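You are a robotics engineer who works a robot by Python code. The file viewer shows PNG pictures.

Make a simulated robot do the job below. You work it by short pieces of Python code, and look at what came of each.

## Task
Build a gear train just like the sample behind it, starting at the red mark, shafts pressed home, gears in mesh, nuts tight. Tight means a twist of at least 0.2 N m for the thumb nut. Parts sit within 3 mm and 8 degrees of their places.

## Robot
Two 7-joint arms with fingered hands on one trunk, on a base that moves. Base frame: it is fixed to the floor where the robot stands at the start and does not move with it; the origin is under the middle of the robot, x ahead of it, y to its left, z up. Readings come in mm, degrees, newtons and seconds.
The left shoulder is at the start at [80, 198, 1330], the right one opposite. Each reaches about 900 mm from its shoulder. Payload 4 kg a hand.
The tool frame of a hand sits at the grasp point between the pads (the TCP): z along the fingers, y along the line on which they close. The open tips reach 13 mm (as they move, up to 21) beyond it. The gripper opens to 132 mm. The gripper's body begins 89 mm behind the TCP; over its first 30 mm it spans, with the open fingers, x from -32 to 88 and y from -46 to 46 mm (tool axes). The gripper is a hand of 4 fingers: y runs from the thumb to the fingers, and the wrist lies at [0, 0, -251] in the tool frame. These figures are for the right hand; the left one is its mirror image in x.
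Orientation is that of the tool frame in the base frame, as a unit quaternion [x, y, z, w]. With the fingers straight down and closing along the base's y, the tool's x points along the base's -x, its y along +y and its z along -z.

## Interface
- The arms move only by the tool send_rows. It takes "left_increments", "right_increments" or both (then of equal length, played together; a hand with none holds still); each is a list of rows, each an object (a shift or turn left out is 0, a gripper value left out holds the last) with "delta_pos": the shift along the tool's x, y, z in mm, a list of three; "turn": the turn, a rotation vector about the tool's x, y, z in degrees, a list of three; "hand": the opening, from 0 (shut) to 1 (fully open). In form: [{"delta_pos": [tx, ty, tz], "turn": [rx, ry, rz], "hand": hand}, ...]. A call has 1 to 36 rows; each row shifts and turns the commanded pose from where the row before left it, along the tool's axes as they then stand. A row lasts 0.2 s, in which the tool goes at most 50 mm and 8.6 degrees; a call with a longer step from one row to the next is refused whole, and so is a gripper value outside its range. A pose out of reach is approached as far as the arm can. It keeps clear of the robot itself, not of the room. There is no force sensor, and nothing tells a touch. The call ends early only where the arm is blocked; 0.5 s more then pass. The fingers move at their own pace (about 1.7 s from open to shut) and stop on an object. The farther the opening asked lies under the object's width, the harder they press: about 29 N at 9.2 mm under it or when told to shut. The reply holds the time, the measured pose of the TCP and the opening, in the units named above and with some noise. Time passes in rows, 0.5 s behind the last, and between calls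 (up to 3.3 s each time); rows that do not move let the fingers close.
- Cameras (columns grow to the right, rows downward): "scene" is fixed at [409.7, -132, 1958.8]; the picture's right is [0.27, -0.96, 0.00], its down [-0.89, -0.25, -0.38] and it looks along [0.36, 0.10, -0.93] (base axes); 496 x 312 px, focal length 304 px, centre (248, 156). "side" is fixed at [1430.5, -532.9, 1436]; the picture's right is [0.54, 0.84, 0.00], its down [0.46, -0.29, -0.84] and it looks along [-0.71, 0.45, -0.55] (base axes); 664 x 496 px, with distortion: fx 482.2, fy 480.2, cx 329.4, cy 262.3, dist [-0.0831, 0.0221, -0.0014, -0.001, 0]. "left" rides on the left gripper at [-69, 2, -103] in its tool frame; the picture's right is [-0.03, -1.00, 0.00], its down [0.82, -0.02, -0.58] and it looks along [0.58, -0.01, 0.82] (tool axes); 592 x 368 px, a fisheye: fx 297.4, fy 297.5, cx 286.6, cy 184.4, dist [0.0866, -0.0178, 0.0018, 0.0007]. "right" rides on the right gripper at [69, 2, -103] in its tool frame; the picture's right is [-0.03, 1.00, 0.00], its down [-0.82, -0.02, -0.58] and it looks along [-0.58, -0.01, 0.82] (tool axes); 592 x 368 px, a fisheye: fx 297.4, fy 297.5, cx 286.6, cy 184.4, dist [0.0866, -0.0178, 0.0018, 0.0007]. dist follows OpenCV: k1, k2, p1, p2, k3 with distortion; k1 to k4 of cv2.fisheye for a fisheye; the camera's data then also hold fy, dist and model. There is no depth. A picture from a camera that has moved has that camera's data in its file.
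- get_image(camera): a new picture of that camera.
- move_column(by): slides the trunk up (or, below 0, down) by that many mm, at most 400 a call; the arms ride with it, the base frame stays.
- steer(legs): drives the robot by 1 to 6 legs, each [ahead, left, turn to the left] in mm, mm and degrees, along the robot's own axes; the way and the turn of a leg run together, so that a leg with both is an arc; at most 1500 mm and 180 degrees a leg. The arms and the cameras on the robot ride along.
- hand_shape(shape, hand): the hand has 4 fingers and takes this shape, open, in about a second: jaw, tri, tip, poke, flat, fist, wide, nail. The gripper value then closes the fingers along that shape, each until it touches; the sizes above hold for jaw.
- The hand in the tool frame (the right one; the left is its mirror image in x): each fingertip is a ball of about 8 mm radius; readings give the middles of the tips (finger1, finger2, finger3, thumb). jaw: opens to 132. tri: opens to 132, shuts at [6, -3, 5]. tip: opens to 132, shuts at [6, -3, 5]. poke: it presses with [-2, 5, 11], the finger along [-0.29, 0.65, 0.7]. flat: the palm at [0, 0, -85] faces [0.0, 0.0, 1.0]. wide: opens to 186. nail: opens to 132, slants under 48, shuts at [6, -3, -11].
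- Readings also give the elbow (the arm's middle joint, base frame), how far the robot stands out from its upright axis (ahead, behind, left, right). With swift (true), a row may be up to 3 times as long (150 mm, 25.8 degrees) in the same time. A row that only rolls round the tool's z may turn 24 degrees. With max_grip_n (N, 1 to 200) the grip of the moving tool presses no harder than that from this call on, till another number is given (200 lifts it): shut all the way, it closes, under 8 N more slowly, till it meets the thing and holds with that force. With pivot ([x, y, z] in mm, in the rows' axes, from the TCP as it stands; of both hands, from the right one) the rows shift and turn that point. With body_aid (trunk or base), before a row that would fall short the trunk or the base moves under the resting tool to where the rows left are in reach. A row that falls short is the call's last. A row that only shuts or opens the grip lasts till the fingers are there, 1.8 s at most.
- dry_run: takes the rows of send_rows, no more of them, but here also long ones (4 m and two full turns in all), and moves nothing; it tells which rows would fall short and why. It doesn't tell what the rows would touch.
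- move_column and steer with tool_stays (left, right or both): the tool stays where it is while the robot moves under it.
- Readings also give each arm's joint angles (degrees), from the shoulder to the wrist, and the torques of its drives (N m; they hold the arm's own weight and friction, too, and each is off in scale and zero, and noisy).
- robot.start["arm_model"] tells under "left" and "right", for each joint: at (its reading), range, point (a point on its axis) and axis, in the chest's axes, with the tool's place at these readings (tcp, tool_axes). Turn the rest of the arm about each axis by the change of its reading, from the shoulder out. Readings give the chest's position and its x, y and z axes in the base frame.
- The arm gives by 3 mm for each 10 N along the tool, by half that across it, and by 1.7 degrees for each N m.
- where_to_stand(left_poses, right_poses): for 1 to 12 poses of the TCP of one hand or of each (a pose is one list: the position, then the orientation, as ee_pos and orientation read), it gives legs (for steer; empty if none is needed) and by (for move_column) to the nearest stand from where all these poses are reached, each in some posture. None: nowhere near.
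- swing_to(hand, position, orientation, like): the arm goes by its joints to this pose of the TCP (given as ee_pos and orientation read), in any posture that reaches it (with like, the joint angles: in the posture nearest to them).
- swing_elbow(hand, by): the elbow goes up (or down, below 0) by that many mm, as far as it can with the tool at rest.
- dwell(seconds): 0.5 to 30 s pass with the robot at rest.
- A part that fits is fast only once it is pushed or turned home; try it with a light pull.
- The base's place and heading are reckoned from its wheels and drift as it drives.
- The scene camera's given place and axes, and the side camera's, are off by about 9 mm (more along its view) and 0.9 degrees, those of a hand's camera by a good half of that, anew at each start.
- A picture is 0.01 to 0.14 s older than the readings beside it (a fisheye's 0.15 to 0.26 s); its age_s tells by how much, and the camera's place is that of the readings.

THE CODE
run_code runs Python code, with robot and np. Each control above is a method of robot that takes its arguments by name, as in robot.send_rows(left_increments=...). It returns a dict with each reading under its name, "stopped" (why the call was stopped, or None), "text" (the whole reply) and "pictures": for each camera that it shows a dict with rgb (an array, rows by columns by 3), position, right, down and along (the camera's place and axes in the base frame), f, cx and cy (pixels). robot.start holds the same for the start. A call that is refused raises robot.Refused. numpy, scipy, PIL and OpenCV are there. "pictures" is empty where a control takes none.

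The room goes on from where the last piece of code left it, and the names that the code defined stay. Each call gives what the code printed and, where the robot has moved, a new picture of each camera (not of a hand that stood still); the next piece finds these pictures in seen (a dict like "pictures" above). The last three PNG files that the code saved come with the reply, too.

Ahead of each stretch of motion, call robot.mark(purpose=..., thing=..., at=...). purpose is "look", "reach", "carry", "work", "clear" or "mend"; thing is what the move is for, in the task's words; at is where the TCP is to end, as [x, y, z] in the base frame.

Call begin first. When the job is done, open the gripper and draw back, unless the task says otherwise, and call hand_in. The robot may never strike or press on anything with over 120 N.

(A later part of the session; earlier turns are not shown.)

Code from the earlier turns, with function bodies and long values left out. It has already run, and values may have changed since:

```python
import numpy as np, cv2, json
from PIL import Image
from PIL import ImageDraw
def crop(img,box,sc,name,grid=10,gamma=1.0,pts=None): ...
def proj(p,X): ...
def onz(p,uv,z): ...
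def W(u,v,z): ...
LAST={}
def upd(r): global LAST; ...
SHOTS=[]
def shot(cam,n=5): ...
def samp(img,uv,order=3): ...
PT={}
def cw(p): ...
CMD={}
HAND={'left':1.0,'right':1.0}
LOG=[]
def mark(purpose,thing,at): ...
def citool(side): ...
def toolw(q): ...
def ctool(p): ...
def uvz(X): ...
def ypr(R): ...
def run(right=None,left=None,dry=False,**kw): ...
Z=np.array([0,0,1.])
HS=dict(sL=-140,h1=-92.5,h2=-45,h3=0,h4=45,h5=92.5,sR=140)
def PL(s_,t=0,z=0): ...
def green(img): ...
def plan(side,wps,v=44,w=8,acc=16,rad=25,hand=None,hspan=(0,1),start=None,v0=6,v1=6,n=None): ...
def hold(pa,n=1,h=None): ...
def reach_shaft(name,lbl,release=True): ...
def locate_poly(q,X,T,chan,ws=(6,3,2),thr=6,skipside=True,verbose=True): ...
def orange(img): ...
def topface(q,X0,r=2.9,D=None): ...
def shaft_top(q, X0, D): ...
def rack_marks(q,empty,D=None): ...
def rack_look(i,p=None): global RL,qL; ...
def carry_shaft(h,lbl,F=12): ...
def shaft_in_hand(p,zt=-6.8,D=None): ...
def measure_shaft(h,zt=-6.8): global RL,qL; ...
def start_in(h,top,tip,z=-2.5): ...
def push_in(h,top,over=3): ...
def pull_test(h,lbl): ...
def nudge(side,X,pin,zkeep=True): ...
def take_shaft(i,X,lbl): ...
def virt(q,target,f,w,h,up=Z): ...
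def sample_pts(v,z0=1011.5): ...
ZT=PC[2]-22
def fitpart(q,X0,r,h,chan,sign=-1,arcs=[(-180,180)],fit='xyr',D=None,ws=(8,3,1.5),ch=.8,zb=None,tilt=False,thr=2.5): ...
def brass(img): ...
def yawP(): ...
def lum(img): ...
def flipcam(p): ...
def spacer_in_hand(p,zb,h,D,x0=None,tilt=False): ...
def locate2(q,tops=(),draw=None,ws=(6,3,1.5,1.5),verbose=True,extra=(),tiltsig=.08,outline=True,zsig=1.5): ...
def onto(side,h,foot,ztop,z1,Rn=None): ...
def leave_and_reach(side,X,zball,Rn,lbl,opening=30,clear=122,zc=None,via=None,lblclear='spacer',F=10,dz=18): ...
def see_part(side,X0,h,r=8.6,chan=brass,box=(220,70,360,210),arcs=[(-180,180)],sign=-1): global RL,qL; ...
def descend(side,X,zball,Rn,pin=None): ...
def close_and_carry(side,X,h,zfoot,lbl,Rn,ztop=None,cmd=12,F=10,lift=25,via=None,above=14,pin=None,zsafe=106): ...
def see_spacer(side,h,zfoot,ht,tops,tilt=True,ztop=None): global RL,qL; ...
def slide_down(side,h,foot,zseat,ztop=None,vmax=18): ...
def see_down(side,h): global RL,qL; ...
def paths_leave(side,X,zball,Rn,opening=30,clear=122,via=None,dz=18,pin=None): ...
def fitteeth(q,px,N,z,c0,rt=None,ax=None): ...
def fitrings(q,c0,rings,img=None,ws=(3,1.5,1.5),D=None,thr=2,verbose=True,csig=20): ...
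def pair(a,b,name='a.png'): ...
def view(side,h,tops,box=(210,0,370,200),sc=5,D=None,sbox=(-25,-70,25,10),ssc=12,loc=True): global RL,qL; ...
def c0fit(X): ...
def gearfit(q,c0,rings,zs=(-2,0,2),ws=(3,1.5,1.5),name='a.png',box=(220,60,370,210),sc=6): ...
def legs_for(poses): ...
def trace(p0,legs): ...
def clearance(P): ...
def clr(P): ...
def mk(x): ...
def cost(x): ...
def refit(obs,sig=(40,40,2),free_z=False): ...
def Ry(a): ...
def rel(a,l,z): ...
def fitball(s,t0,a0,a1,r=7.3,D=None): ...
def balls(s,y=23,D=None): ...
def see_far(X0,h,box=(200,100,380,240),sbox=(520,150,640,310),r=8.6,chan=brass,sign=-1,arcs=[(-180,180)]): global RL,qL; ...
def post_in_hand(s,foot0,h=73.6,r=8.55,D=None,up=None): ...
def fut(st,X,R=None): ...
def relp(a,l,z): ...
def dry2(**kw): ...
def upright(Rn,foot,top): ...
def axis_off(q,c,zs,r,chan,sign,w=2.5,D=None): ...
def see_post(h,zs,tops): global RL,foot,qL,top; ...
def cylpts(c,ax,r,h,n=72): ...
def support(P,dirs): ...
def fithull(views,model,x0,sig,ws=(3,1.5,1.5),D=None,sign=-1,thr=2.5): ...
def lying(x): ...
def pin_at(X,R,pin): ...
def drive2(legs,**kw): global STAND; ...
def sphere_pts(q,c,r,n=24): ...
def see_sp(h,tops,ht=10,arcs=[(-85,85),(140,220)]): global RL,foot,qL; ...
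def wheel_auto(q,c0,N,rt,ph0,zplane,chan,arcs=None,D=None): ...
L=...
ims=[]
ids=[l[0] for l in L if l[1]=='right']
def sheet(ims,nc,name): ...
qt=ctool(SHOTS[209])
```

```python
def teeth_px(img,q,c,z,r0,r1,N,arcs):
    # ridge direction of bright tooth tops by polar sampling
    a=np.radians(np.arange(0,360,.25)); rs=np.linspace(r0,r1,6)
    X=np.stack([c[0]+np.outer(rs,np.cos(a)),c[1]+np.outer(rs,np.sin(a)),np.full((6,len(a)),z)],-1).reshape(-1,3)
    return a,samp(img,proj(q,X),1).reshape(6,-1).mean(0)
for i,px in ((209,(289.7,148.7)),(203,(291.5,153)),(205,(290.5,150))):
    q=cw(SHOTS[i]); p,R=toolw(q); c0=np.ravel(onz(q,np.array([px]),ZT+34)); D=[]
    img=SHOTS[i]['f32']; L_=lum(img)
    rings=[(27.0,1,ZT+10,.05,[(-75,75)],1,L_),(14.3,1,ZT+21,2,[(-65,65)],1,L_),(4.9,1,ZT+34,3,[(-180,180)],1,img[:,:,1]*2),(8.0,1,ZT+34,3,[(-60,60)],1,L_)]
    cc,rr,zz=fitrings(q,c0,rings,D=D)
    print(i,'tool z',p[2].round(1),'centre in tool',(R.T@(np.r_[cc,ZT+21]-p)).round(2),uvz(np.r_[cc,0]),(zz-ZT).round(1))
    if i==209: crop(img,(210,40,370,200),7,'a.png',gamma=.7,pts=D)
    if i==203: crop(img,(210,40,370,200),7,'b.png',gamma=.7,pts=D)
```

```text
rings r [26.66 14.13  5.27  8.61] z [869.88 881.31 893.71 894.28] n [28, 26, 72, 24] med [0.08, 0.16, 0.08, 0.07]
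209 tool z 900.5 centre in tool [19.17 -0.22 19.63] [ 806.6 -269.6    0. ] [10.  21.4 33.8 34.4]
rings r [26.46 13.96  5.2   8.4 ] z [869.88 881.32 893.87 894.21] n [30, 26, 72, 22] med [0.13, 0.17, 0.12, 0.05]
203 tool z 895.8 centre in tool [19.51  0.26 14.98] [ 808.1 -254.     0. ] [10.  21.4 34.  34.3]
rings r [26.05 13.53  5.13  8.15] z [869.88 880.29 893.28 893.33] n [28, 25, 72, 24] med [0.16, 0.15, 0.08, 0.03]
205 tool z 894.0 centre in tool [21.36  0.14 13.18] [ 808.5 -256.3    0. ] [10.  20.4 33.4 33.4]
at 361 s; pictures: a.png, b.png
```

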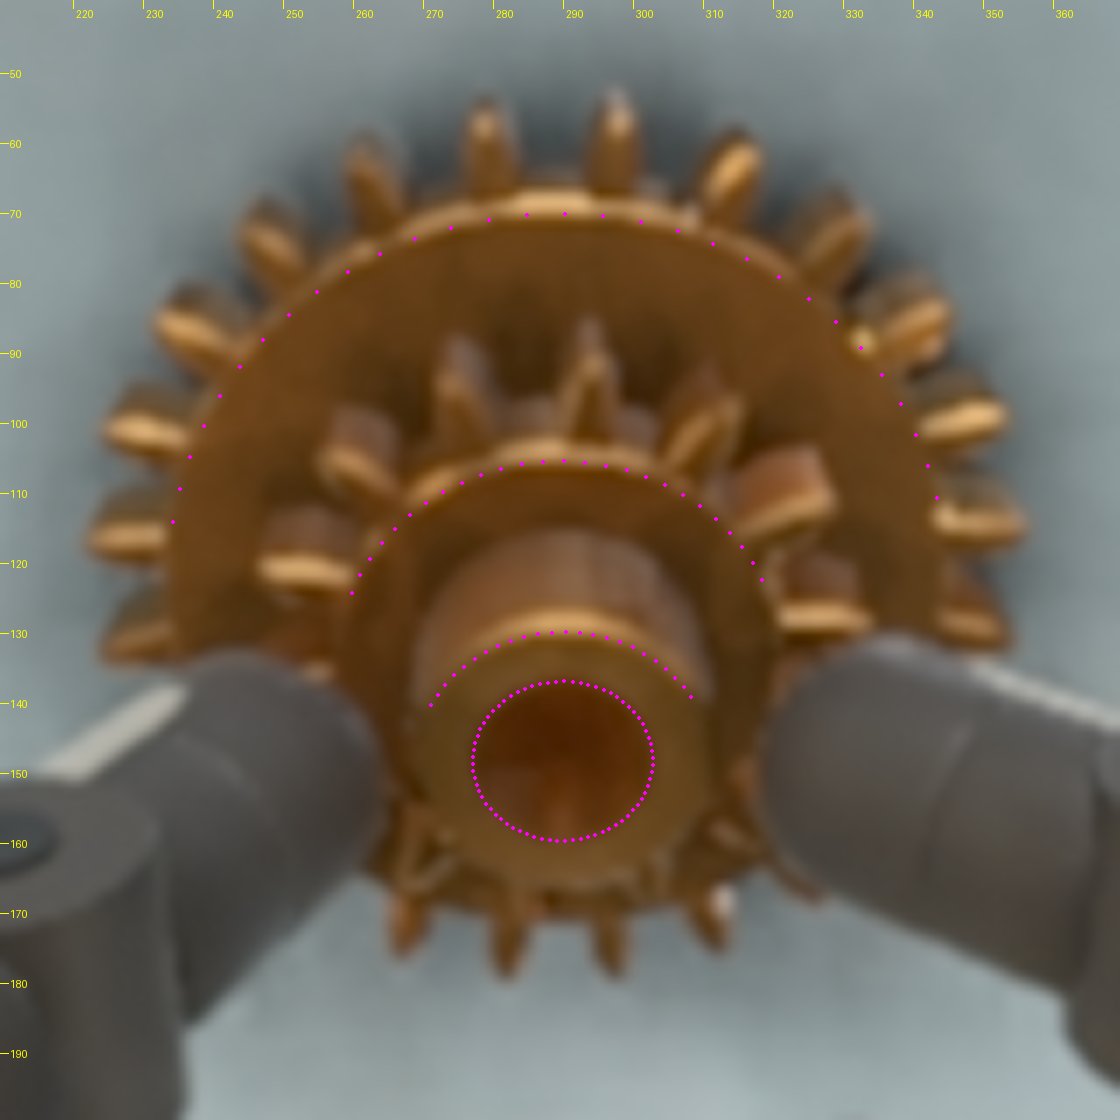

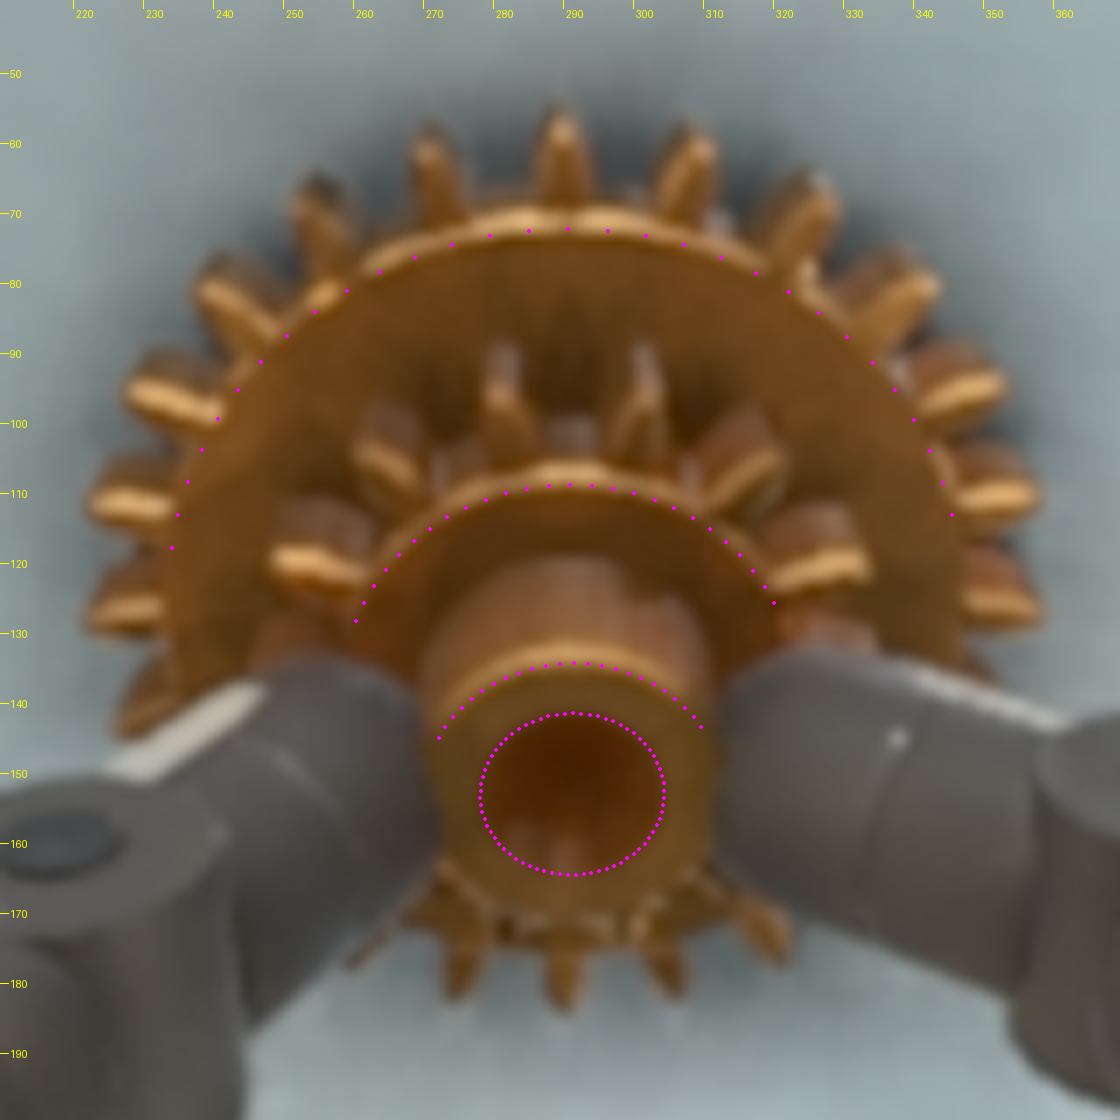

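```python
q=cw(SHOTS[209]); print('box corner',uvz(np.ravel(onz(q,np.array([[73,248.]]),ZT))))
PT['brown']=W(806.6,-269.6,ZT)
p,R=CMD['right']
mark('mend','brown gear',p+8*Z)
run(right=[(p+4*Z,R,None),(p+9*Z,R,None)])
r=upd(robot.hand_shape(shape='nail',hand='right')); HAND['right']=1.0; print(r['text'])
p,R=CMD['right']
r=run(right=[(p,R,27/132)])
print(r['right_fingertips'])
q=shot('right',8); s=shot('side',8); c=proj(cw(s),p)[0]
Image.fromarray(q['rgb']).resize((1184,736),Image.BICUBIC).save('a.png')
crop(s['f32'],(c[0]-50,c[1]-70,c[0]+50,c[1]+35),9,'b.png',gamma=.8)
```

```text
box corner [1009.4 -241.3  859.9]
right t 361.7 cmd [ 813.1 -251.7  909.4] ee-cmd [ 0.9 -0.3 -1.7] yaw 93.79 tilt [ 0.04 -0.11] w 20.8 chest 1396.2 stop None tq [0.64, 8.4, 11.52, 6.17]
t: 362.6
left_ee_pos: [658.6, 417.8, 1004.5]
left_orientation: [0.74, -0.673, 0.0, 0.001]
left_width: 29.0
left_shape: jaw
left_fingertips: [[-17.6, 23.0, 5.7], [18.0, 22.9, 5.4], [18.6, -23.0, 6.9], [-17.6, -22.8, 5.4]]
left_joint angles: [35.0, -39.0, 89.6, 59.4, 124.3, 142.2, -113.2]
left_joint torques: [1.06, 6.78, 12.4, 6.6, -0.32, -0.21, 0.0]
left_elbow: [523.6, 150.2, 1188.0]
right_ee_pos: [824.1, 113.6, 907.4]
right_orientation: [0.748, -0.663, 0.001, 0.001]
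right_width: 124.5
right_shape: nail
right_fingertips: [[17.5, 73.2, 5.8], [-18.6, 73.9, 6.6], [-18.3, -72.7, 5.4], [18.7, -72.4, 5.6]]
right_joint angles: [-41.0, -17.4, 51.8, 70.4, 131.4, 132.3, 13.5]
right_joint torques: [0.61, 8.78, 11.51, 6.47, -0.05, 0.1, 0.0]
right_elbow: [712.5, -169.2, 1115.9]
trunk travel left (down, up): [-803.0, 37.0]
robot x, y, heading: [526.9, -103.7, 28.0]
stands out: [453.0, 275.0, 489.0, 313.0]
chest position: [524.6, -101.5, 1396.2]
chest axes: [[0.883, 0.4693, -0.0013], [-0.4693, 0.883, -0.0009], [0.0007, 0.0014, 1.0]]
right t 365.2 cmd [ 813.1 -251.7  909.4] ee-cmd [ 0.8 -0.2 -2. ] yaw 93.79 tilt [-0.07 -0.15] w 26.1 chest 1396.2 stop None tq [0.57, 8.77, 11.65, 6.39]
[[18.5, 20.5, -10.6], [-17.4, 19.9, -10.8], [-18.4, -19.5, -10.6], [18.6, -21.3, -11.5]]
at 365 s; pictures: scene, right, side, a.png, b.png
```

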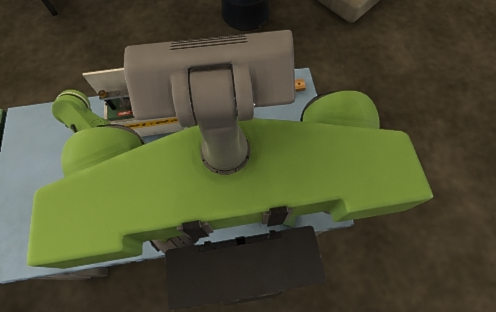

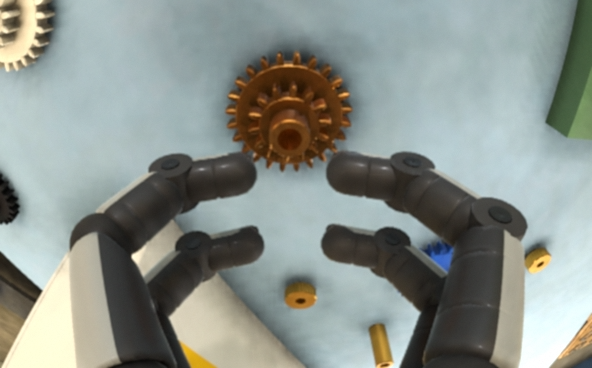

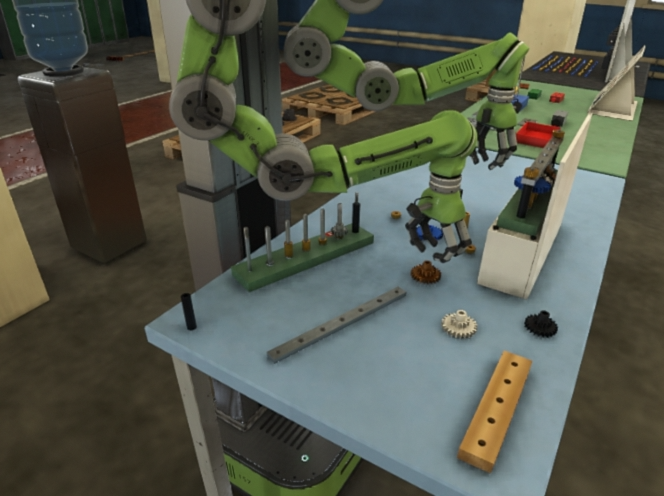

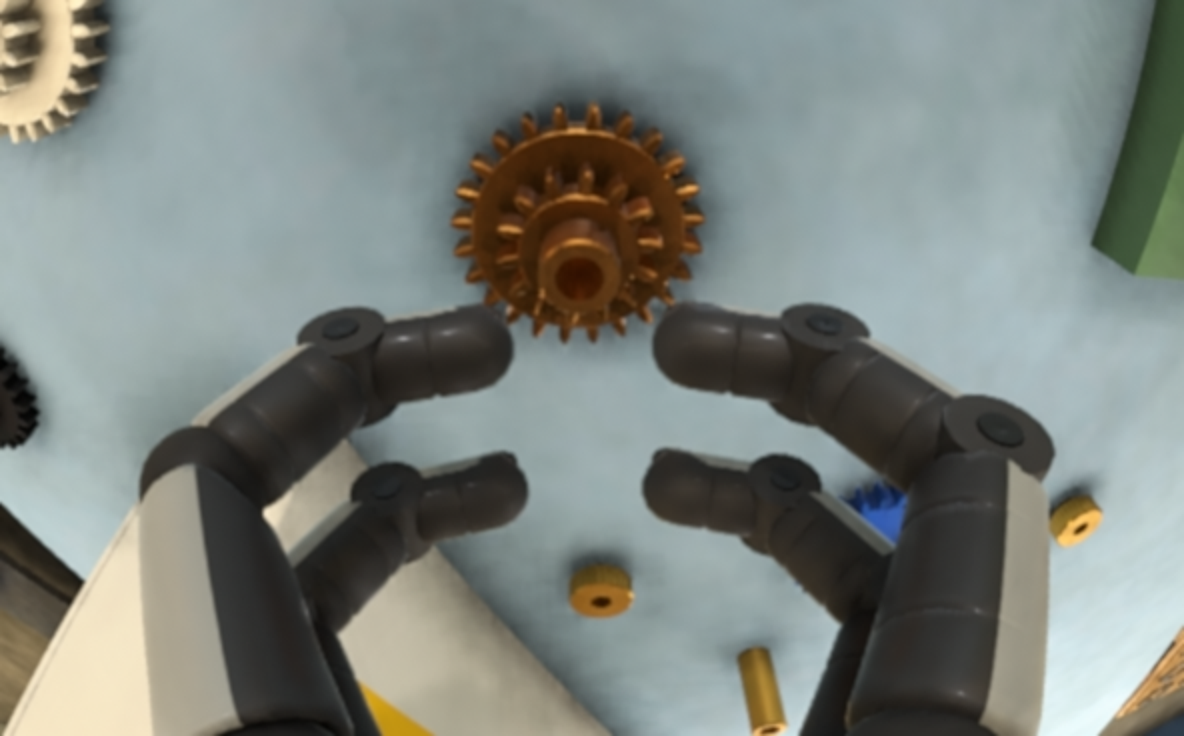

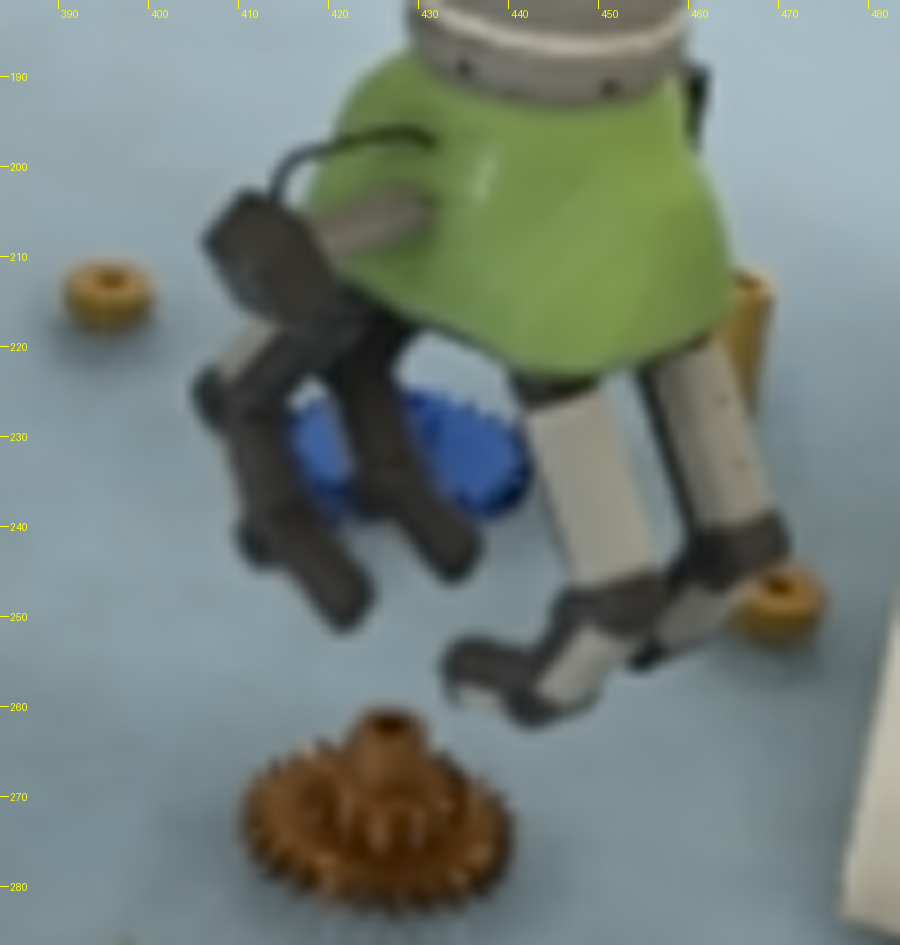

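```python
def balls2(s,y=21,z=-11,D=None,a=(-50,80)):
    sg=1 if s['cam']=='right' else -1; out=[]
    for x_ in(18*sg,-18*sg):
        a_=fitball(s,(x_,-y*sg,z),a[0],a[1],D=D); b_=fitball(s,(x_,y*sg,z),180-a[1],180-a[0],D=D); out.append((a_,b_,((a_+b_)/2)[:2]))
    return out
D=[]; print(balls2(q,D=D,a=(-25,85)))
def brownfit(s,px,zb=None,D=None,rw=26.66,rp=14.13,chan=None,arcw=75):
    qq=cw(s); p,R=toolw(qq); zb=ZT if zb is None else zb; c0=np.ravel(onz(qq,np.array([px]),zb+34)); img=s['f32']; L_=lum(img)
    rings=[(rw,1,zb+10,.05,[(-arcw,arcw)],1,L_),(rp,1,zb+21.4,2,[(-65,65)],1,L_),(5.2,1,zb+34,3,[(-180,180)],1,img[:,:,1]*2),(8.6,1,zb+34.3,3,[(-60,60)],1,L_)]
    cc,rr,zz=fitrings(qq,c0,rings,D=D); X=np.r_[cc,zb]; cam=qq['position']; k=rw/rr[0]; X2=cam+(np.r_[cc,zb+10]-cam)*k-10*Z
    print('tool',uvz(p),'foot in tool',(R.T@(X-p)).round(2),'scaled',(R.T@(X2-p)).round(2),uvz(X),(zz-zb).round(1)); return R.T@(X2-p)
ft=brownfit(q,(289,139),D=D)
crop(q['f32'],(190,40,390,280),5,'a.png',gamma=.7,pts=D)
```

```text
[(array([ 18.7 , -20.23,   7.52]), array([18.32, 20.16,  7.64]), array([18.51 , -0.035])), (array([-18.3 , -20.49,   7.86]), array([-18.68,  19.98,   7.52]), array([-18.49 ,  -0.255]))]
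rings r [26.35 14.2   5.18  8.26] z [869.88 882.07 893.28 893.48] n [28, 22, 72, 23] med [0.15, 0.2, 0.08, 0.05]
tool [ 813.2 -253.3  908.2] foot in tool [19.42 -0.36 48.3 ] scaled [18.74 -0.36 49.96] [ 806.4 -271.5  859.9] [10.  22.2 33.4 33.6]
at 365 s; pictures: a.png
```

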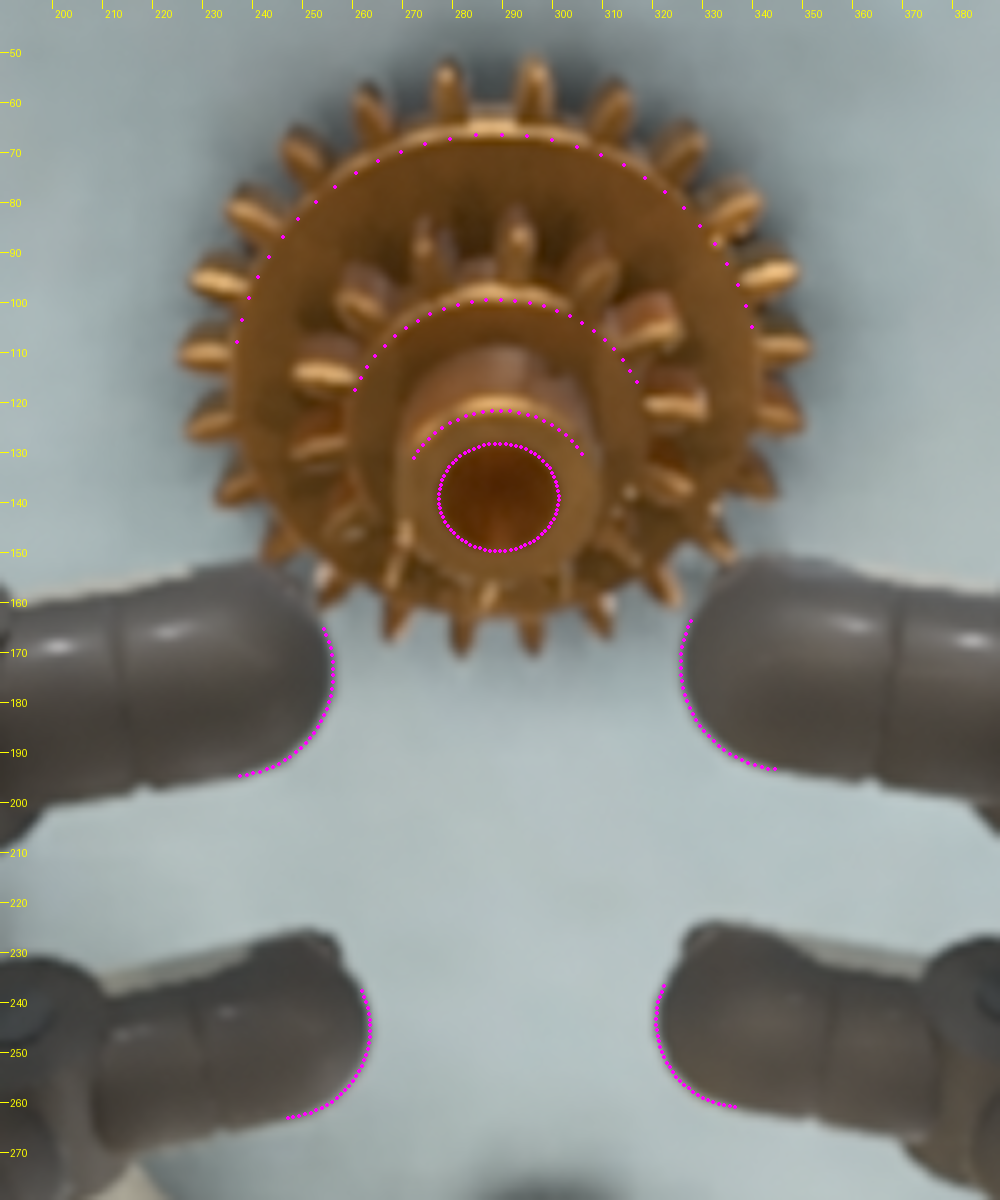

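```python
PN=np.array([18.6,-0.05,-11.])
p,R=CMD['right']; tg=p+R@np.array([0.45,-0.3,28.3])
mark('reach','brown gear',tg)
run(right=hold(plan('right',[(tg,R)],v=9,v1=3,hand=24/132,hspan=(0,.4))))
q=shot('right',8); D=[]; print(LAST['right_fingertips']); ft=brownfit(q,(290,173),D=D,arcw=70)
P=proj(ctool(q),np.array([PN]))
crop(q['f32'],(200,50,380,230),6,'a.png',gamma=.7,pts=D+list(P))
```

```text
right t 366.4 cmd [ 813.2 -252.3  881.1] ee-cmd [-0.1  0.5 -1.9] yaw 93.95 tilt [-0.07 -0.15] w 24.4 chest 1396.2 stop None tq [0.67, 8.06, 11.72, 6.78]
[[18.5, 20.5, -10.6], [-17.4, 19.9, -10.8], [-18.4, -19.5, -10.6], [18.7, -21.0, -10.9]]
rings r [26.73 14.06  5.28  8.4 ] z [869.88 881.19 894.24 894.18] n [27, 25, 72, 23] med [0.2, 0.15, 0.05, 0.08]
tool [ 812.  -252.8  882.4] foot in tool [17.66 -0.33 22.57] scaled [17.81 -0.33 22.27] [ 805.8 -269.4  859.9] [10.  21.3 34.4 34.3]
at 366 s; pictures: scene, right, side, a.png
```

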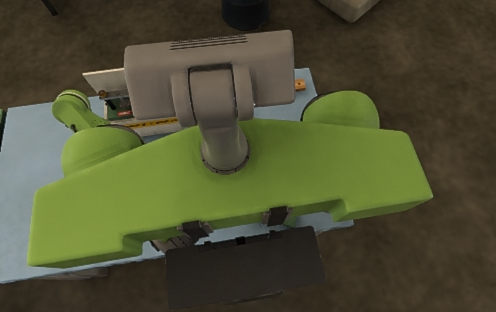

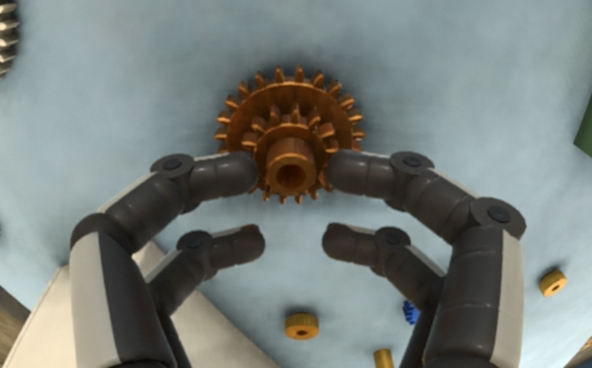

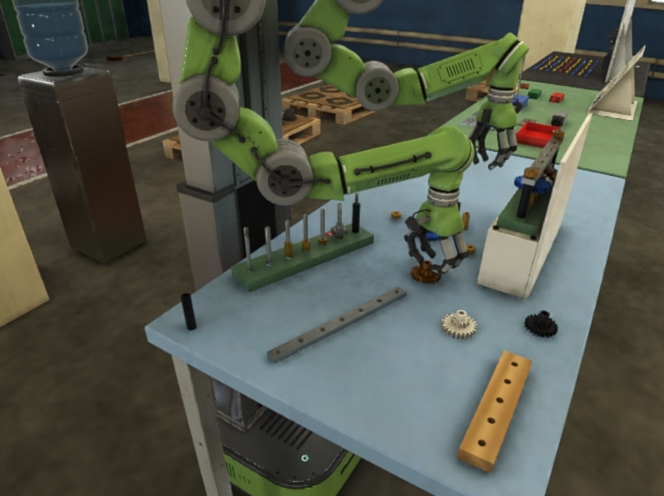

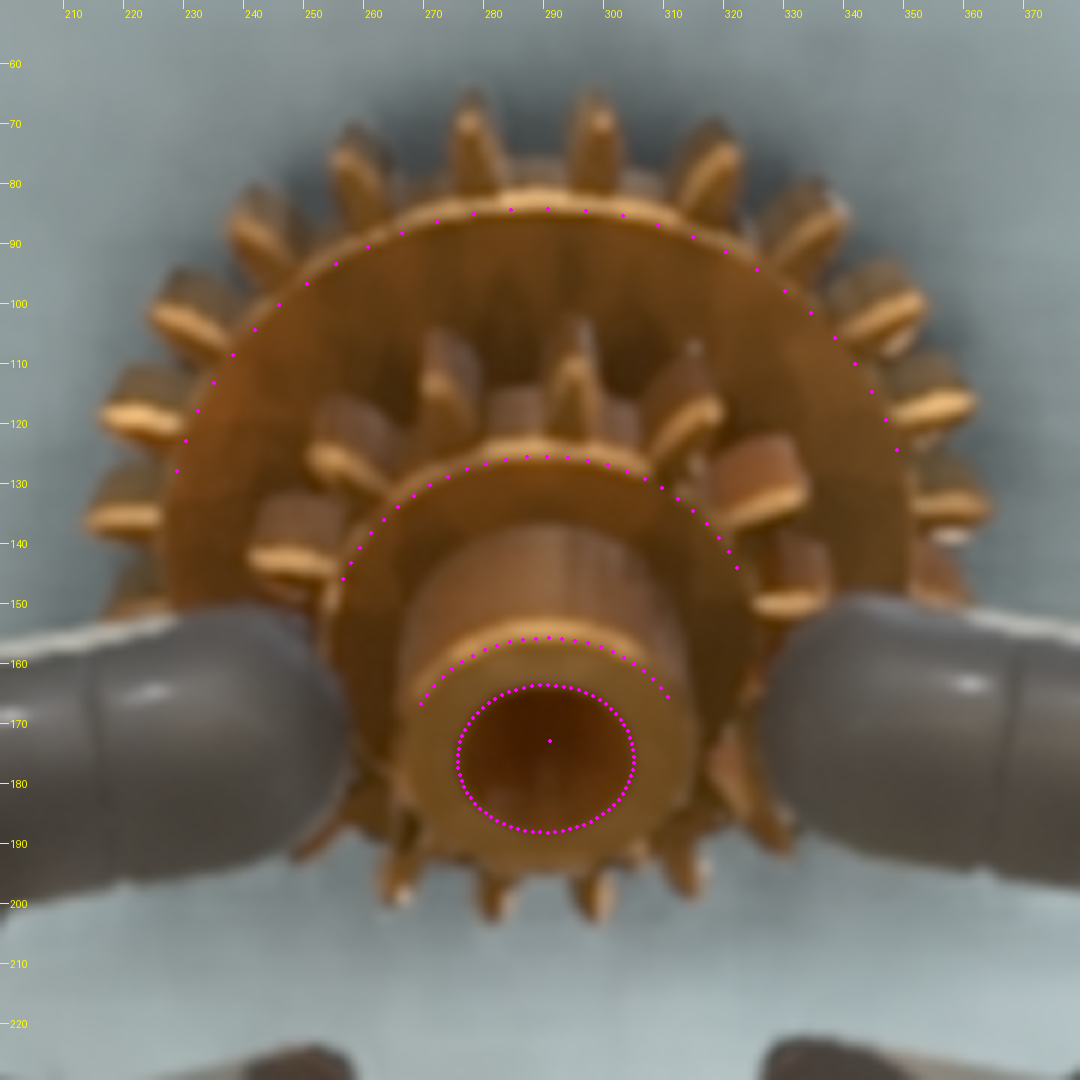

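```python
p,R=CMD['right']; tg=p+R@np.array([-0.8,-0.2,2.0])
run(right=[(tg,R,None),(tg,R,None),(tg,R,8/132),(tg,R,None)],max_grip_n=7)
q=shot('right',8); D=[]; print(LAST['right_fingertips']); ft=brownfit(q,(290,177),D=D,arcw=70)
crop(q['f32'],(200,50,380,260),5,'a.png',gamma=.7,pts=D+list(P))
```

```text
right t 368.2 cmd [ 813.7 -251.6  879.1] ee-cmd [ 0.8 -0.  -0.6] yaw 93.79 tilt [-0.07 -0.15] w 9.8 chest 1396.2 stop None tq [0.65, 8.28, 11.52, 6.57]
[[18.3, 14.0, -11.2], [-17.6, 7.7, -12.8], [-17.5, -7.8, -13.3], [19.3, -14.9, -11.5]]
rings r [26.59 13.96  5.23  8.28] z [869.88 881.08 894.09 893.95] n [28, 26, 72, 20] med [0.15, 0.16, 0.1, 0.09]
tool [ 813.3 -252.4  879.4] foot in tool [19.65 -0.1  19.59] scaled [19.5  -0.1  19.88] [ 806.2 -270.8  859.9] [10.  21.2 34.2 34.1]
at 368 s; pictures: scene, right, side, a.png
```

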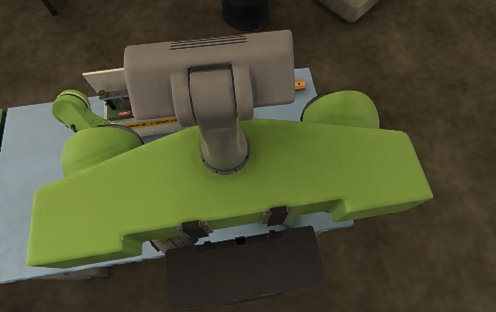

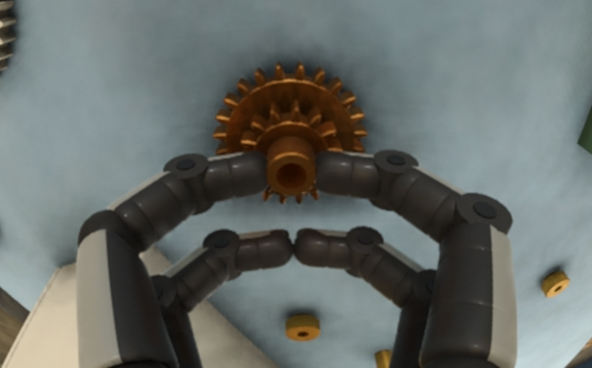

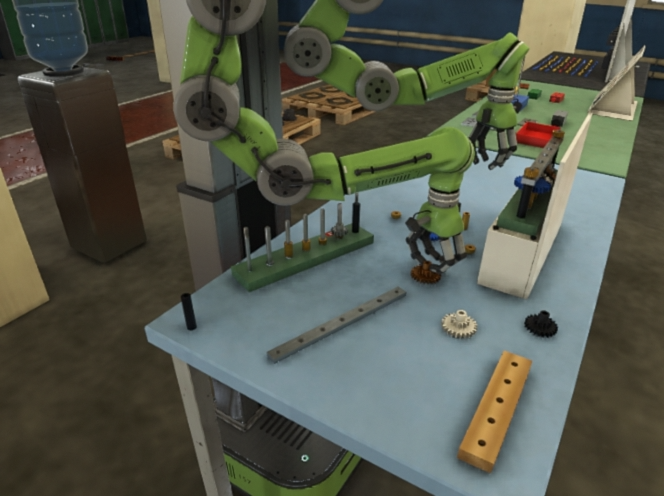

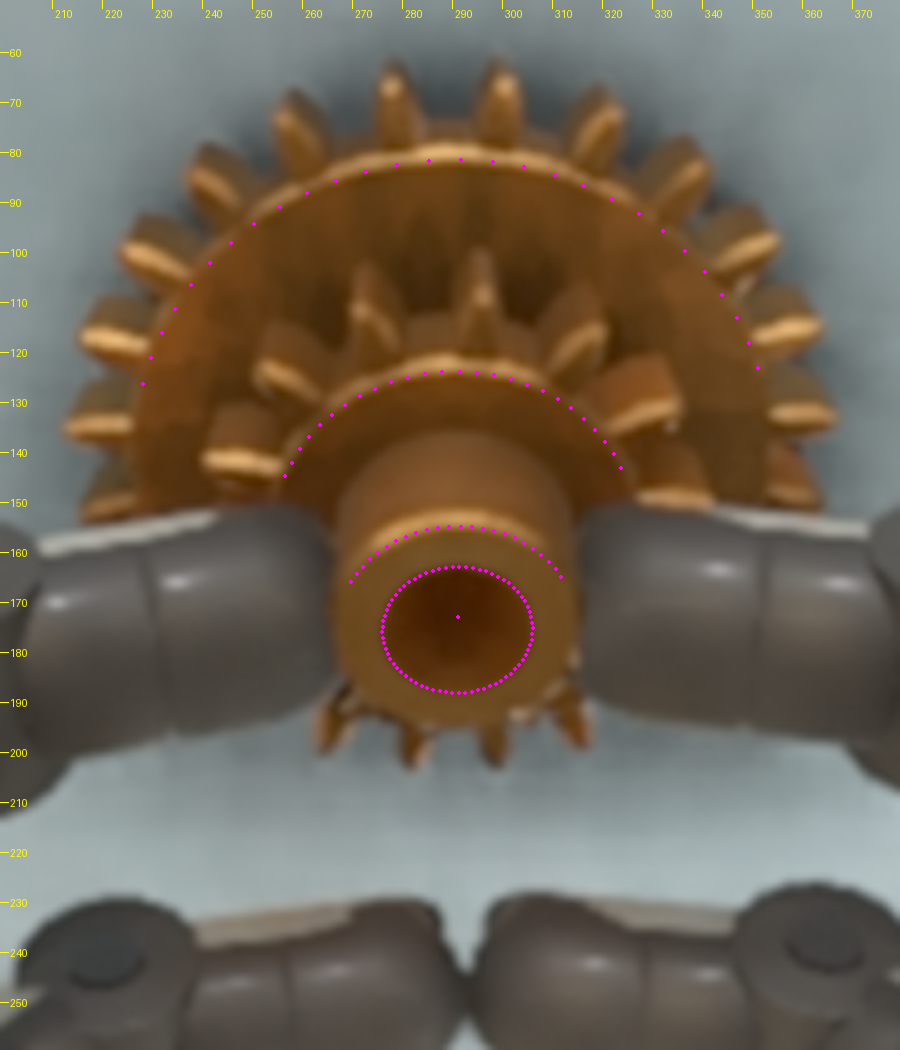

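```python
p,R=CMD['right']
mark('carry','brown gear',PL(HS['h2'],0,40))
run(right=[(p,R,None)]+[(p+z*Z,R,None) for z in (1.5,3.5,6,9,12,12)],max_grip_n=12)
q=shot('right',8); D=[]; print(LAST['right_fingertips'])
zb=toolw(cw(q))[0][2]-19.8; ft=brownfit(q,(290,175),zb=zb,D=D,arcw=70)
s=shot('side',8); c=proj(cw(s),p)[0]
pair(crop(q['f32'],(200,50,380,260),4,None,gamma=.7,pts=D+list(P)),crop(s['f32'],(c[0]-40,c[1]-45,c[0]+40,c[1]+25),10,None,gamma=.8))
```

```text
right t 370.1 cmd [ 813.7 -251.6  891.1] ee-cmd [ 2.8 -0.7 -1.6] yaw 93.95 tilt [-0.07 -0.15] w 6.4 chest 1396.3 stop None tq [0.27, 8.08, 11.33, 5.92]
[[18.8, 11.1, -11.3], [-18.1, 11.6, -11.0], [-18.0, -11.7, -11.1], [18.8, -12.4, -9.9]]
rings r [25.26 13.19  5.58  8.15] z [880.31 892.4  905.57 903.47] n [14, 20, 62, 11] med [0.52, 0.88, 0.4, 0.63]
tool [ 813.7 -250.3  890.1] foot in tool [20.5  -1.13 19.83] scaled [17.39 -1.15 26.01] [ 807.3 -269.8  870.3] [10.  22.1 35.3 33.2]
at 370 s; pictures: scene, right, side, a.png
```

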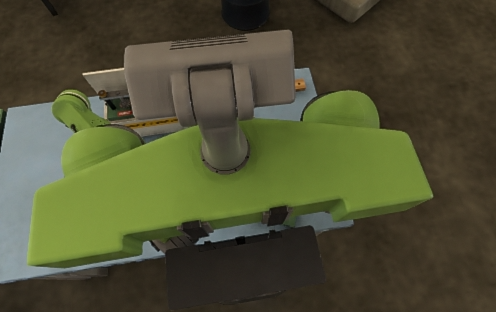

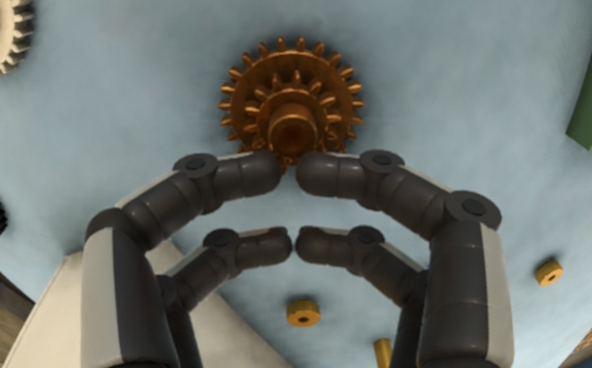

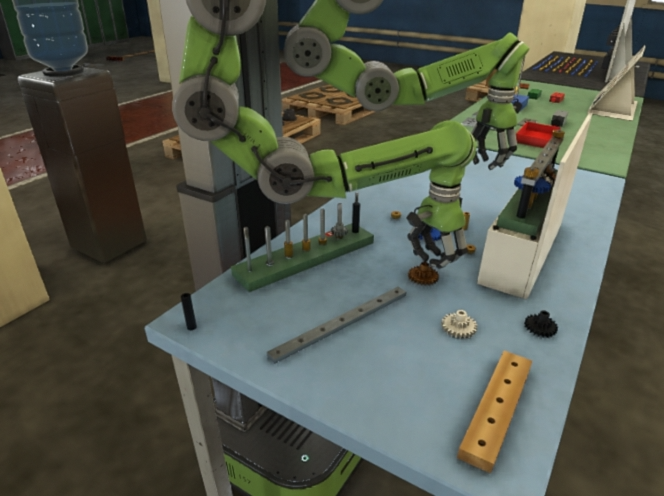

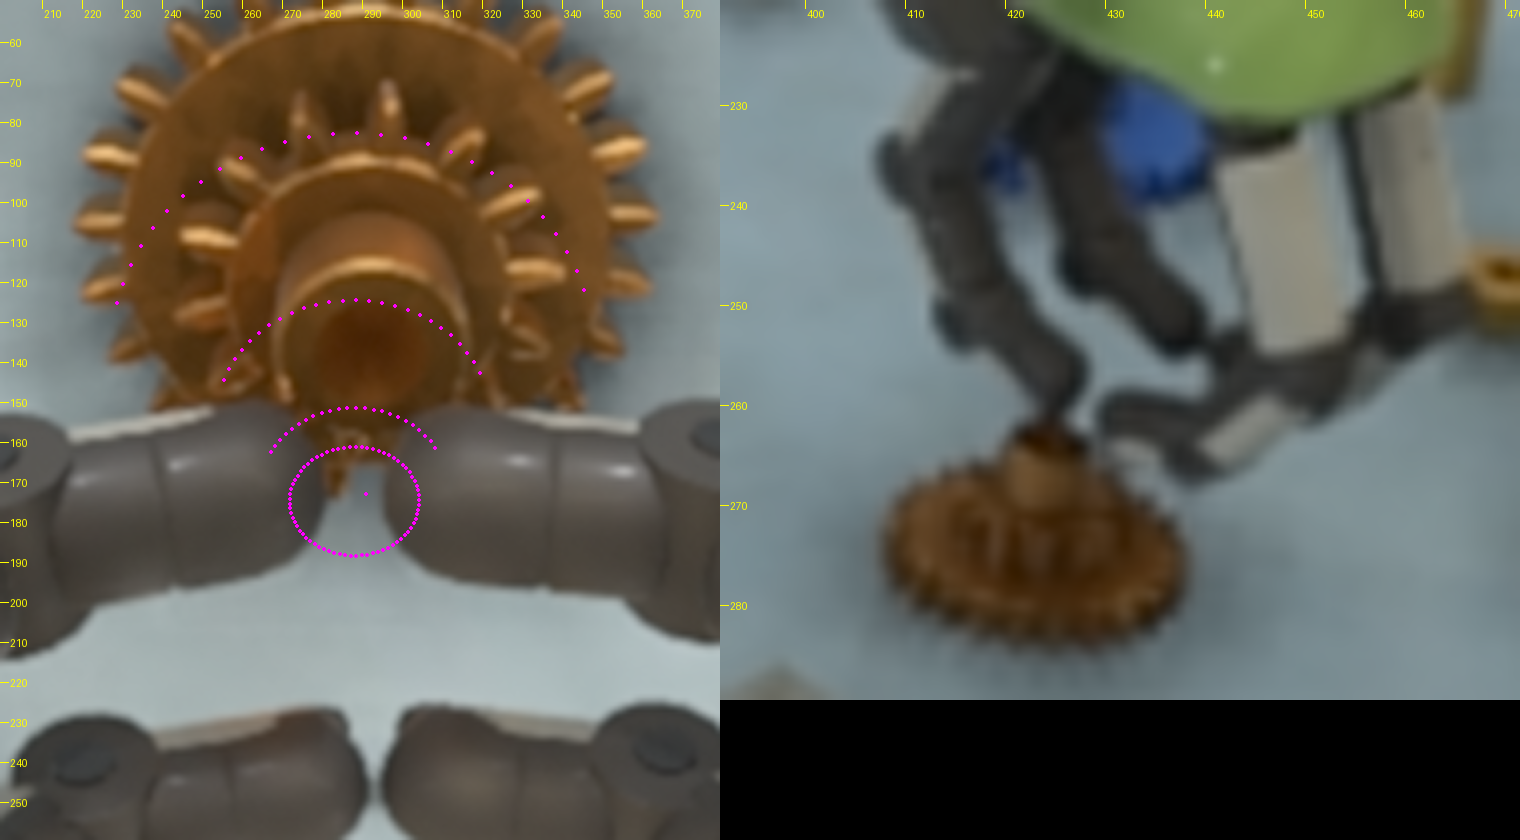

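```python
ims=[]
for i in (125,126,127,128,129,130,131,132,133,135,137):
    im=crop(SHOTS[i]['f32'],(220,80,360,200),4,None,gamma=.7,grid=20); t=np.array(SHOTS[i]['read']['right_fingertips'])
    ImageDraw.Draw(im).text((100,460),'%d t=%.1f w=%.1f near %.1f %.1f far %.1f %.1f z=%.1f'%(i,SHOTS[i]['read']['t'],SHOTS[i]['read']['right_width'],t[0,1],t[3,1],t[1,1],t[2,1],toolw(cw(SHOTS[i]))[0][2]),fill=(255,255,0)); ims.append(im)
sheet(ims[:6],3,'a.png'); sheet(ims[6:],3,'b.png')
for i,(k,c,r) in enumerate(LOG):
    t=np.array(r[k+'_fingertips'])
    if r[k+'_width']<17: print(i,k[0],r['t'],'z',round(c[0][2],1),'w',r[k+'_width'],'y',t[:,1].tolist(),'z',t[:,2].round(0).tolist())
```

```text
4 r 17.4 z 962.8 w 5.5 y [11.1, 5.2, -4.9, -8.1] z [4.0, 4.0, 4.0, 5.0]
5 r 19.0 z 1007.9 w 5.1 y [11.1, 4.8, -5.2, -8.1] z [4.0, 4.0, 4.0, 4.0]
6 r 22.4 z 993.5 w 5.3 y [11.1, 4.8, -5.2, -6.8] z [4.0, 4.0, 4.0, 3.0]
7 r 23.5 z 980.8 w 5.3 y [11.1, 4.8, -5.2, -6.8] z [4.0, 4.0, 4.0, 3.0]
8 r 24.7 z 966.1 w 5.3 y [11.1, 4.8, -5.2, -6.8] z [4.0, 4.0, 4.0, 3.0]
9 r 26.1 z 954.1 w 4.5 y [5.7, 4.8, -5.2, -0.7] z [1.0, 4.0, 4.0, -0.0]
10 r 27.4 z 985.5 w 0.1 y [4.0, 4.8, -5.1, -2.4] z [2.0, 5.0, 5.0, 2.0]
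11 r 28.8 z 969.1 w 0.1 y [4.0, 5.4, -5.4, -4.4] z [2.0, 6.0, 6.0, 3.0]
13 r 33.2 z 971.9 w 3.1 y [11.0, 7.2, -7.1, -11.5] z [6.0, 6.0, 5.0, 5.0]
16 r 40.4 z 962.0 w 3.7 y [10.0, 5.7, -5.9, -10.9] z [4.0, 4.0, 4.0, 5.0]
17 r 44.7 z 987.9 w 3.1 y [9.9, 5.7, -5.4, -10.9] z [4.0, 4.0, 4.0, 5.0]
18 r 45.8 z 976.5 w 3.1 y [9.9, 5.7, -5.4, -10.9] z [4.0, 4.0, 4.0, 5.0]
19 r 46.9 z 960.0 w 3.2 y [9.9, 5.7, -5.4, -10.9] z [4.0, 4.0, 4.0, 5.0]
20 r 48.3 z 969.0 w 3.2 y [9.8, 6.5, -6.2, -11.1] z [6.0, 4.0, 5.0, 6.0]
23 r 55.5 z 962.0 w 4.3 y [10.7, 4.2, -6.4, -11.7] z [5.0, 4.0, 4.0, 4.0]
24 r 60.0 z 987.9 w 4.3 y [10.7, 4.2, -6.4, -11.0] z [5.0, 4.0, 4.0, 5.0]
25 r 61.1 z 976.3 w 4.3 y [10.7, 4.2, -6.4, -11.0] z [5.0, 4.0, 4.0, 5.0]
26 r 62.3 z 960.8 w 4.4 y [10.4, 4.2, -6.4, -11.0] z [4.0, 4.0, 4.0, 5.0]
27 r 63.7 z 969.3 w 3.9 y [10.9, 5.9, -7.2, -10.7] z [6.0, 4.0, 5.0, 5.0]
31 r 72.8 z 962.0 w 1.8 y [9.7, 6.2, -4.5, -9.7] z [6.0, 5.0, 4.0, 5.0]
32 r 77.8 z 987.9 w 1.8 y [9.9, 6.2, -4.5, -9.7] z [6.0, 5.0, 4.0, 5.0]
33 r 78.8 z 975.5 w 1.8 y [9.9, 6.2, -4.5, -9.7] z [6.0, 5.0, 4.0, 5.0]
34 r 79.9 z 960.0 w 1.9 y [9.9, 6.2, -4.5, -9.7] z [6.0, 5.0, 4.0, 5.0]
35 r 81.3 z 968.5 w 2.2 y [10.4, 6.8, -6.2, -10.6] z [7.0, 3.0, 4.0, 5.0]
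38 r 90.1 z 962.0 w 1.5 y [12.6, 6.2, -6.2, -8.0] z [6.0, 4.0, 4.0, 5.0]
39 r 94.9 z 987.9 w 1.6 y [12.2, 5.4, -5.3, -8.0] z [5.0, 4.0, 4.0, 5.0]
40 r 96.0 z 975.9 w 2.0 y [12.2, 5.4, -5.3, -8.0] z [5.0, 4.0, 4.0, 5.0]
41 r 97.3 z 975.6 w 2.0 y [12.2, 5.4, -5.3, -8.0] z [5.0, 4.0, 4.0, 5.0]
42 r 98.3 z 960.1 w 2.0 y [12.2, 5.4, -5.3, -8.0] z [5.0, 4.0, 4.0, 5.0]
43 r 99.8 z 968.6 w 0.0 y [13.1, 6.0, -6.2, -8.7] z [6.0, 5.0, 5.0, 6.0]
47 r 107.7 z 894.1 w 12.2 y [14.8, 8.5, -8.1, -13.8] z [5.0, 2.0, 3.0, 6.0]
48 r 110.8 z 997.9 w 12.2 y [16.2, 11.8, -11.8, -13.6] z [4.0, 4.0, 4.0, 5.0]
49 r 111.9 z 984.6 w 11.9 y [16.2, 13.0, -12.3, -13.9] z [4.0, 4.0, 5.0, 6.0]
50 r 114.2 z 902.9 w 13.1 y [16.2, 10.6, -10.0, -12.9] z [4.0, 4.0, 4.0, 5.0]
53 r 121.0 z 881.4 w 11.6 y [14.7, 7.3, -6.1, -14.0] z [5.0, 2.0, 2.0, 5.0]
54 r 124.1 z 1003.4 w 11.9 y [15.4, 12.9, -12.1, -14.0] z [6.0, 5.0, 5.0, 5.0]
55 r 125.6 z 992.5 w 11.9 y [15.4, 12.9, -12.1, -14.9] z [6.0, 5.0, 5.0, 5.0]
56 r 128.1 z 909.0 w 12.8 y [14.7, 12.6, -11.4, -14.4] z [6.0, 4.0, 4.0, 6.0]
59 r 134.1 z 891.9 w 13.3 y [14.0, 7.3, -5.7, -14.1] z [6.0, 2.0, 2.0, 6.0]
60 r 136.8 z 1014.0 w 12.9 y [15.2, 12.0, -11.6, -14.1] z [6.0, 4.0, 4.0, 5.0]
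61 r 138.3 z 1003.3 w 12.6 y [14.4, 10.4, -10.0, -14.1] z [5.0, 3.0, 3.0, 5.0]
62 r 140.8 z 918.2 w 12.6 y [15.0, 13.7, -12.8, -14.7] z [6.0, 5.0, 5.0, 5.0]
66 r 153.1 z 1006.9 w 12.7 y [14.2, 14.1, -13.2, -14.4] z [5.0, 5.0, 5.0, 5.0]
72 r 162.5 z 888.5 w 14.1 y [12.7, 5.8, -5.8, -14.1] z [4.0, 1.0, 2.0, 5.0]
73 r 165.1 z 886.9 w 12.8 y [13.6, 6.5, -5.8, -14.1] z [5.0, 2.0, 2.0, 5.0]
74 r 166.4 z 911.9 w 13.0 y [13.6, 8.5, -6.9, -15.5] z [5.0, 4.0, 3.0, 5.0]
75 r 170.5 z 1007.1 w 12.4 y [15.2, 12.0, -12.1, -15.5] z [6.0, 6.0, 6.0, 5.0]
76 r 172.3 z 998.7 w 12.4 y [15.2, 13.5, -12.1, -15.4] z [6.0, 5.0, 6.0, 6.0]
77 r 174.4 z 922.8 w 12.2 y [15.1, 12.0, -12.1, -15.4] z [5.0, 4.0, 6.0, 6.0]
82 l 203.6 z 874.2 w 15.3 y [13.3, 15.0, -14.3, -13.1] z [3.0, 5.0, 5.0, 4.0]
83 l 206.7 z 935.0 w 11.8 y [13.9, 14.5, -14.3, -13.4] z [5.0, 6.0, 5.0, 6.0]
86 r 212.6 z 930.2 w 10.5 y [12.8, 15.7, -14.8, -12.8] z [6.0, 6.0, 6.0, 5.0]
87 r 214.5 z 970.2 w 10.9 y [12.8, 15.7, -15.0, -12.8] z [6.0, 6.0, 5.0, 5.0]
88 r 216.7 z 1072.0 w 10.4 y [12.8, 13.9, -13.6, -12.8] z [6.0, 5.0, 6.0, 5.0]
89 l 216.7 z 1005.0 w 11.4 y [13.9, 13.6, -14.7, -13.4] z [5.0, 5.0, 5.0, 6.0]
91 r 307.4 z 1064.8 w 10.7 y [12.8, 13.9, -13.2, -12.8] z [6.0, 6.0, 5.0, 5.0]
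92 r 308.5 z 1057.5 w 10.7 y [12.8, 13.9, -13.8, -12.8] z [6.0, 6.0, 5.0, 5.0]
93 r 309.1 z 1056.7 w 10.7 y [12.8, 12.9, -13.8, -12.8] z [6.0, 5.0, 5.0, 5.0]
94 r 310.7 z 1046.7 w 10.6 y [12.8, 12.9, -13.8, -12.8] z [6.0, 5.0, 5.0, 5.0]
95 r 312.6 z 956.2 w 10.9 y [12.8, 12.9, -13.8, -12.8] z [6.0, 5.0, 5.0, 5.0]
99 r 323.7 z 877.7 w 11.6 y [13.0, 14.5, -14.9, -12.8] z [5.0, 5.0, 5.0, 4.0]
100 r 325.0 z 899.7 w 10.8 y [13.0, 15.7, -14.9, -12.8] z [5.0, 6.0, 6.0, 4.0]
101 r 329.6 z 889.6 w 10.9 y [13.0, 14.0, -13.9, -12.8] z [5.0, 5.0, 5.0, 4.0]
104 r 335.4 z 873.8 w 13.2 y [15.6, 14.1, -14.5, -14.2] z [5.0, 5.0, 5.0, 5.0]
105 r 336.5 z 893.8 w 12.5 y [15.4, 8.7, -9.3, -14.2] z [5.0, 3.0, 4.0, 5.0]
106 r 339.4 z 935.0 w 11.8 y [15.4, 7.7, -8.0, -14.5] z [5.0, 3.0, 4.0, 5.0]
107 r 341.7 z 995.5 w 11.0 y [17.3, 11.0, -10.9, -14.3] z [4.0, 4.0, 4.0, 6.0]
108 r 344.4 z 937.5 w 11.0 y [15.1, 9.6, -9.6, -14.4] z [4.0, 4.0, 4.0, 5.0]
112 r 352.2 z 896.5 w 12.8 y [14.4, 5.2, -7.7, -13.1] z [5.0, 2.0, 2.0, 5.0]
113 r 354.7 z 895.0 w 13.8 y [14.4, 8.1, -7.4, -14.0] z [5.0, 2.0, 3.0, 6.0]
114 r 356.1 z 920.0 w 11.8 y [14.0, 13.9, -14.0, -14.0] z [5.0, 5.0, 5.0, 6.0]
116 r 359.2 z 895.4 w 7.0 y [4.5, 5.4, -6.1, -9.4] z [3.0, 4.0, 4.0, 4.0]
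121 r 368.2 z 879.1 w 9.8 y [14.0, 7.7, -7.8, -14.9] z [-11.0, -13.0, -13.0, -12.0]
122 r 370.1 z 891.1 w 6.4 y [11.1, 11.6, -11.7, -12.4] z [-11.0, -11.0, -11.0, -10.0]
at 370 s; pictures: a.png, b.png
```

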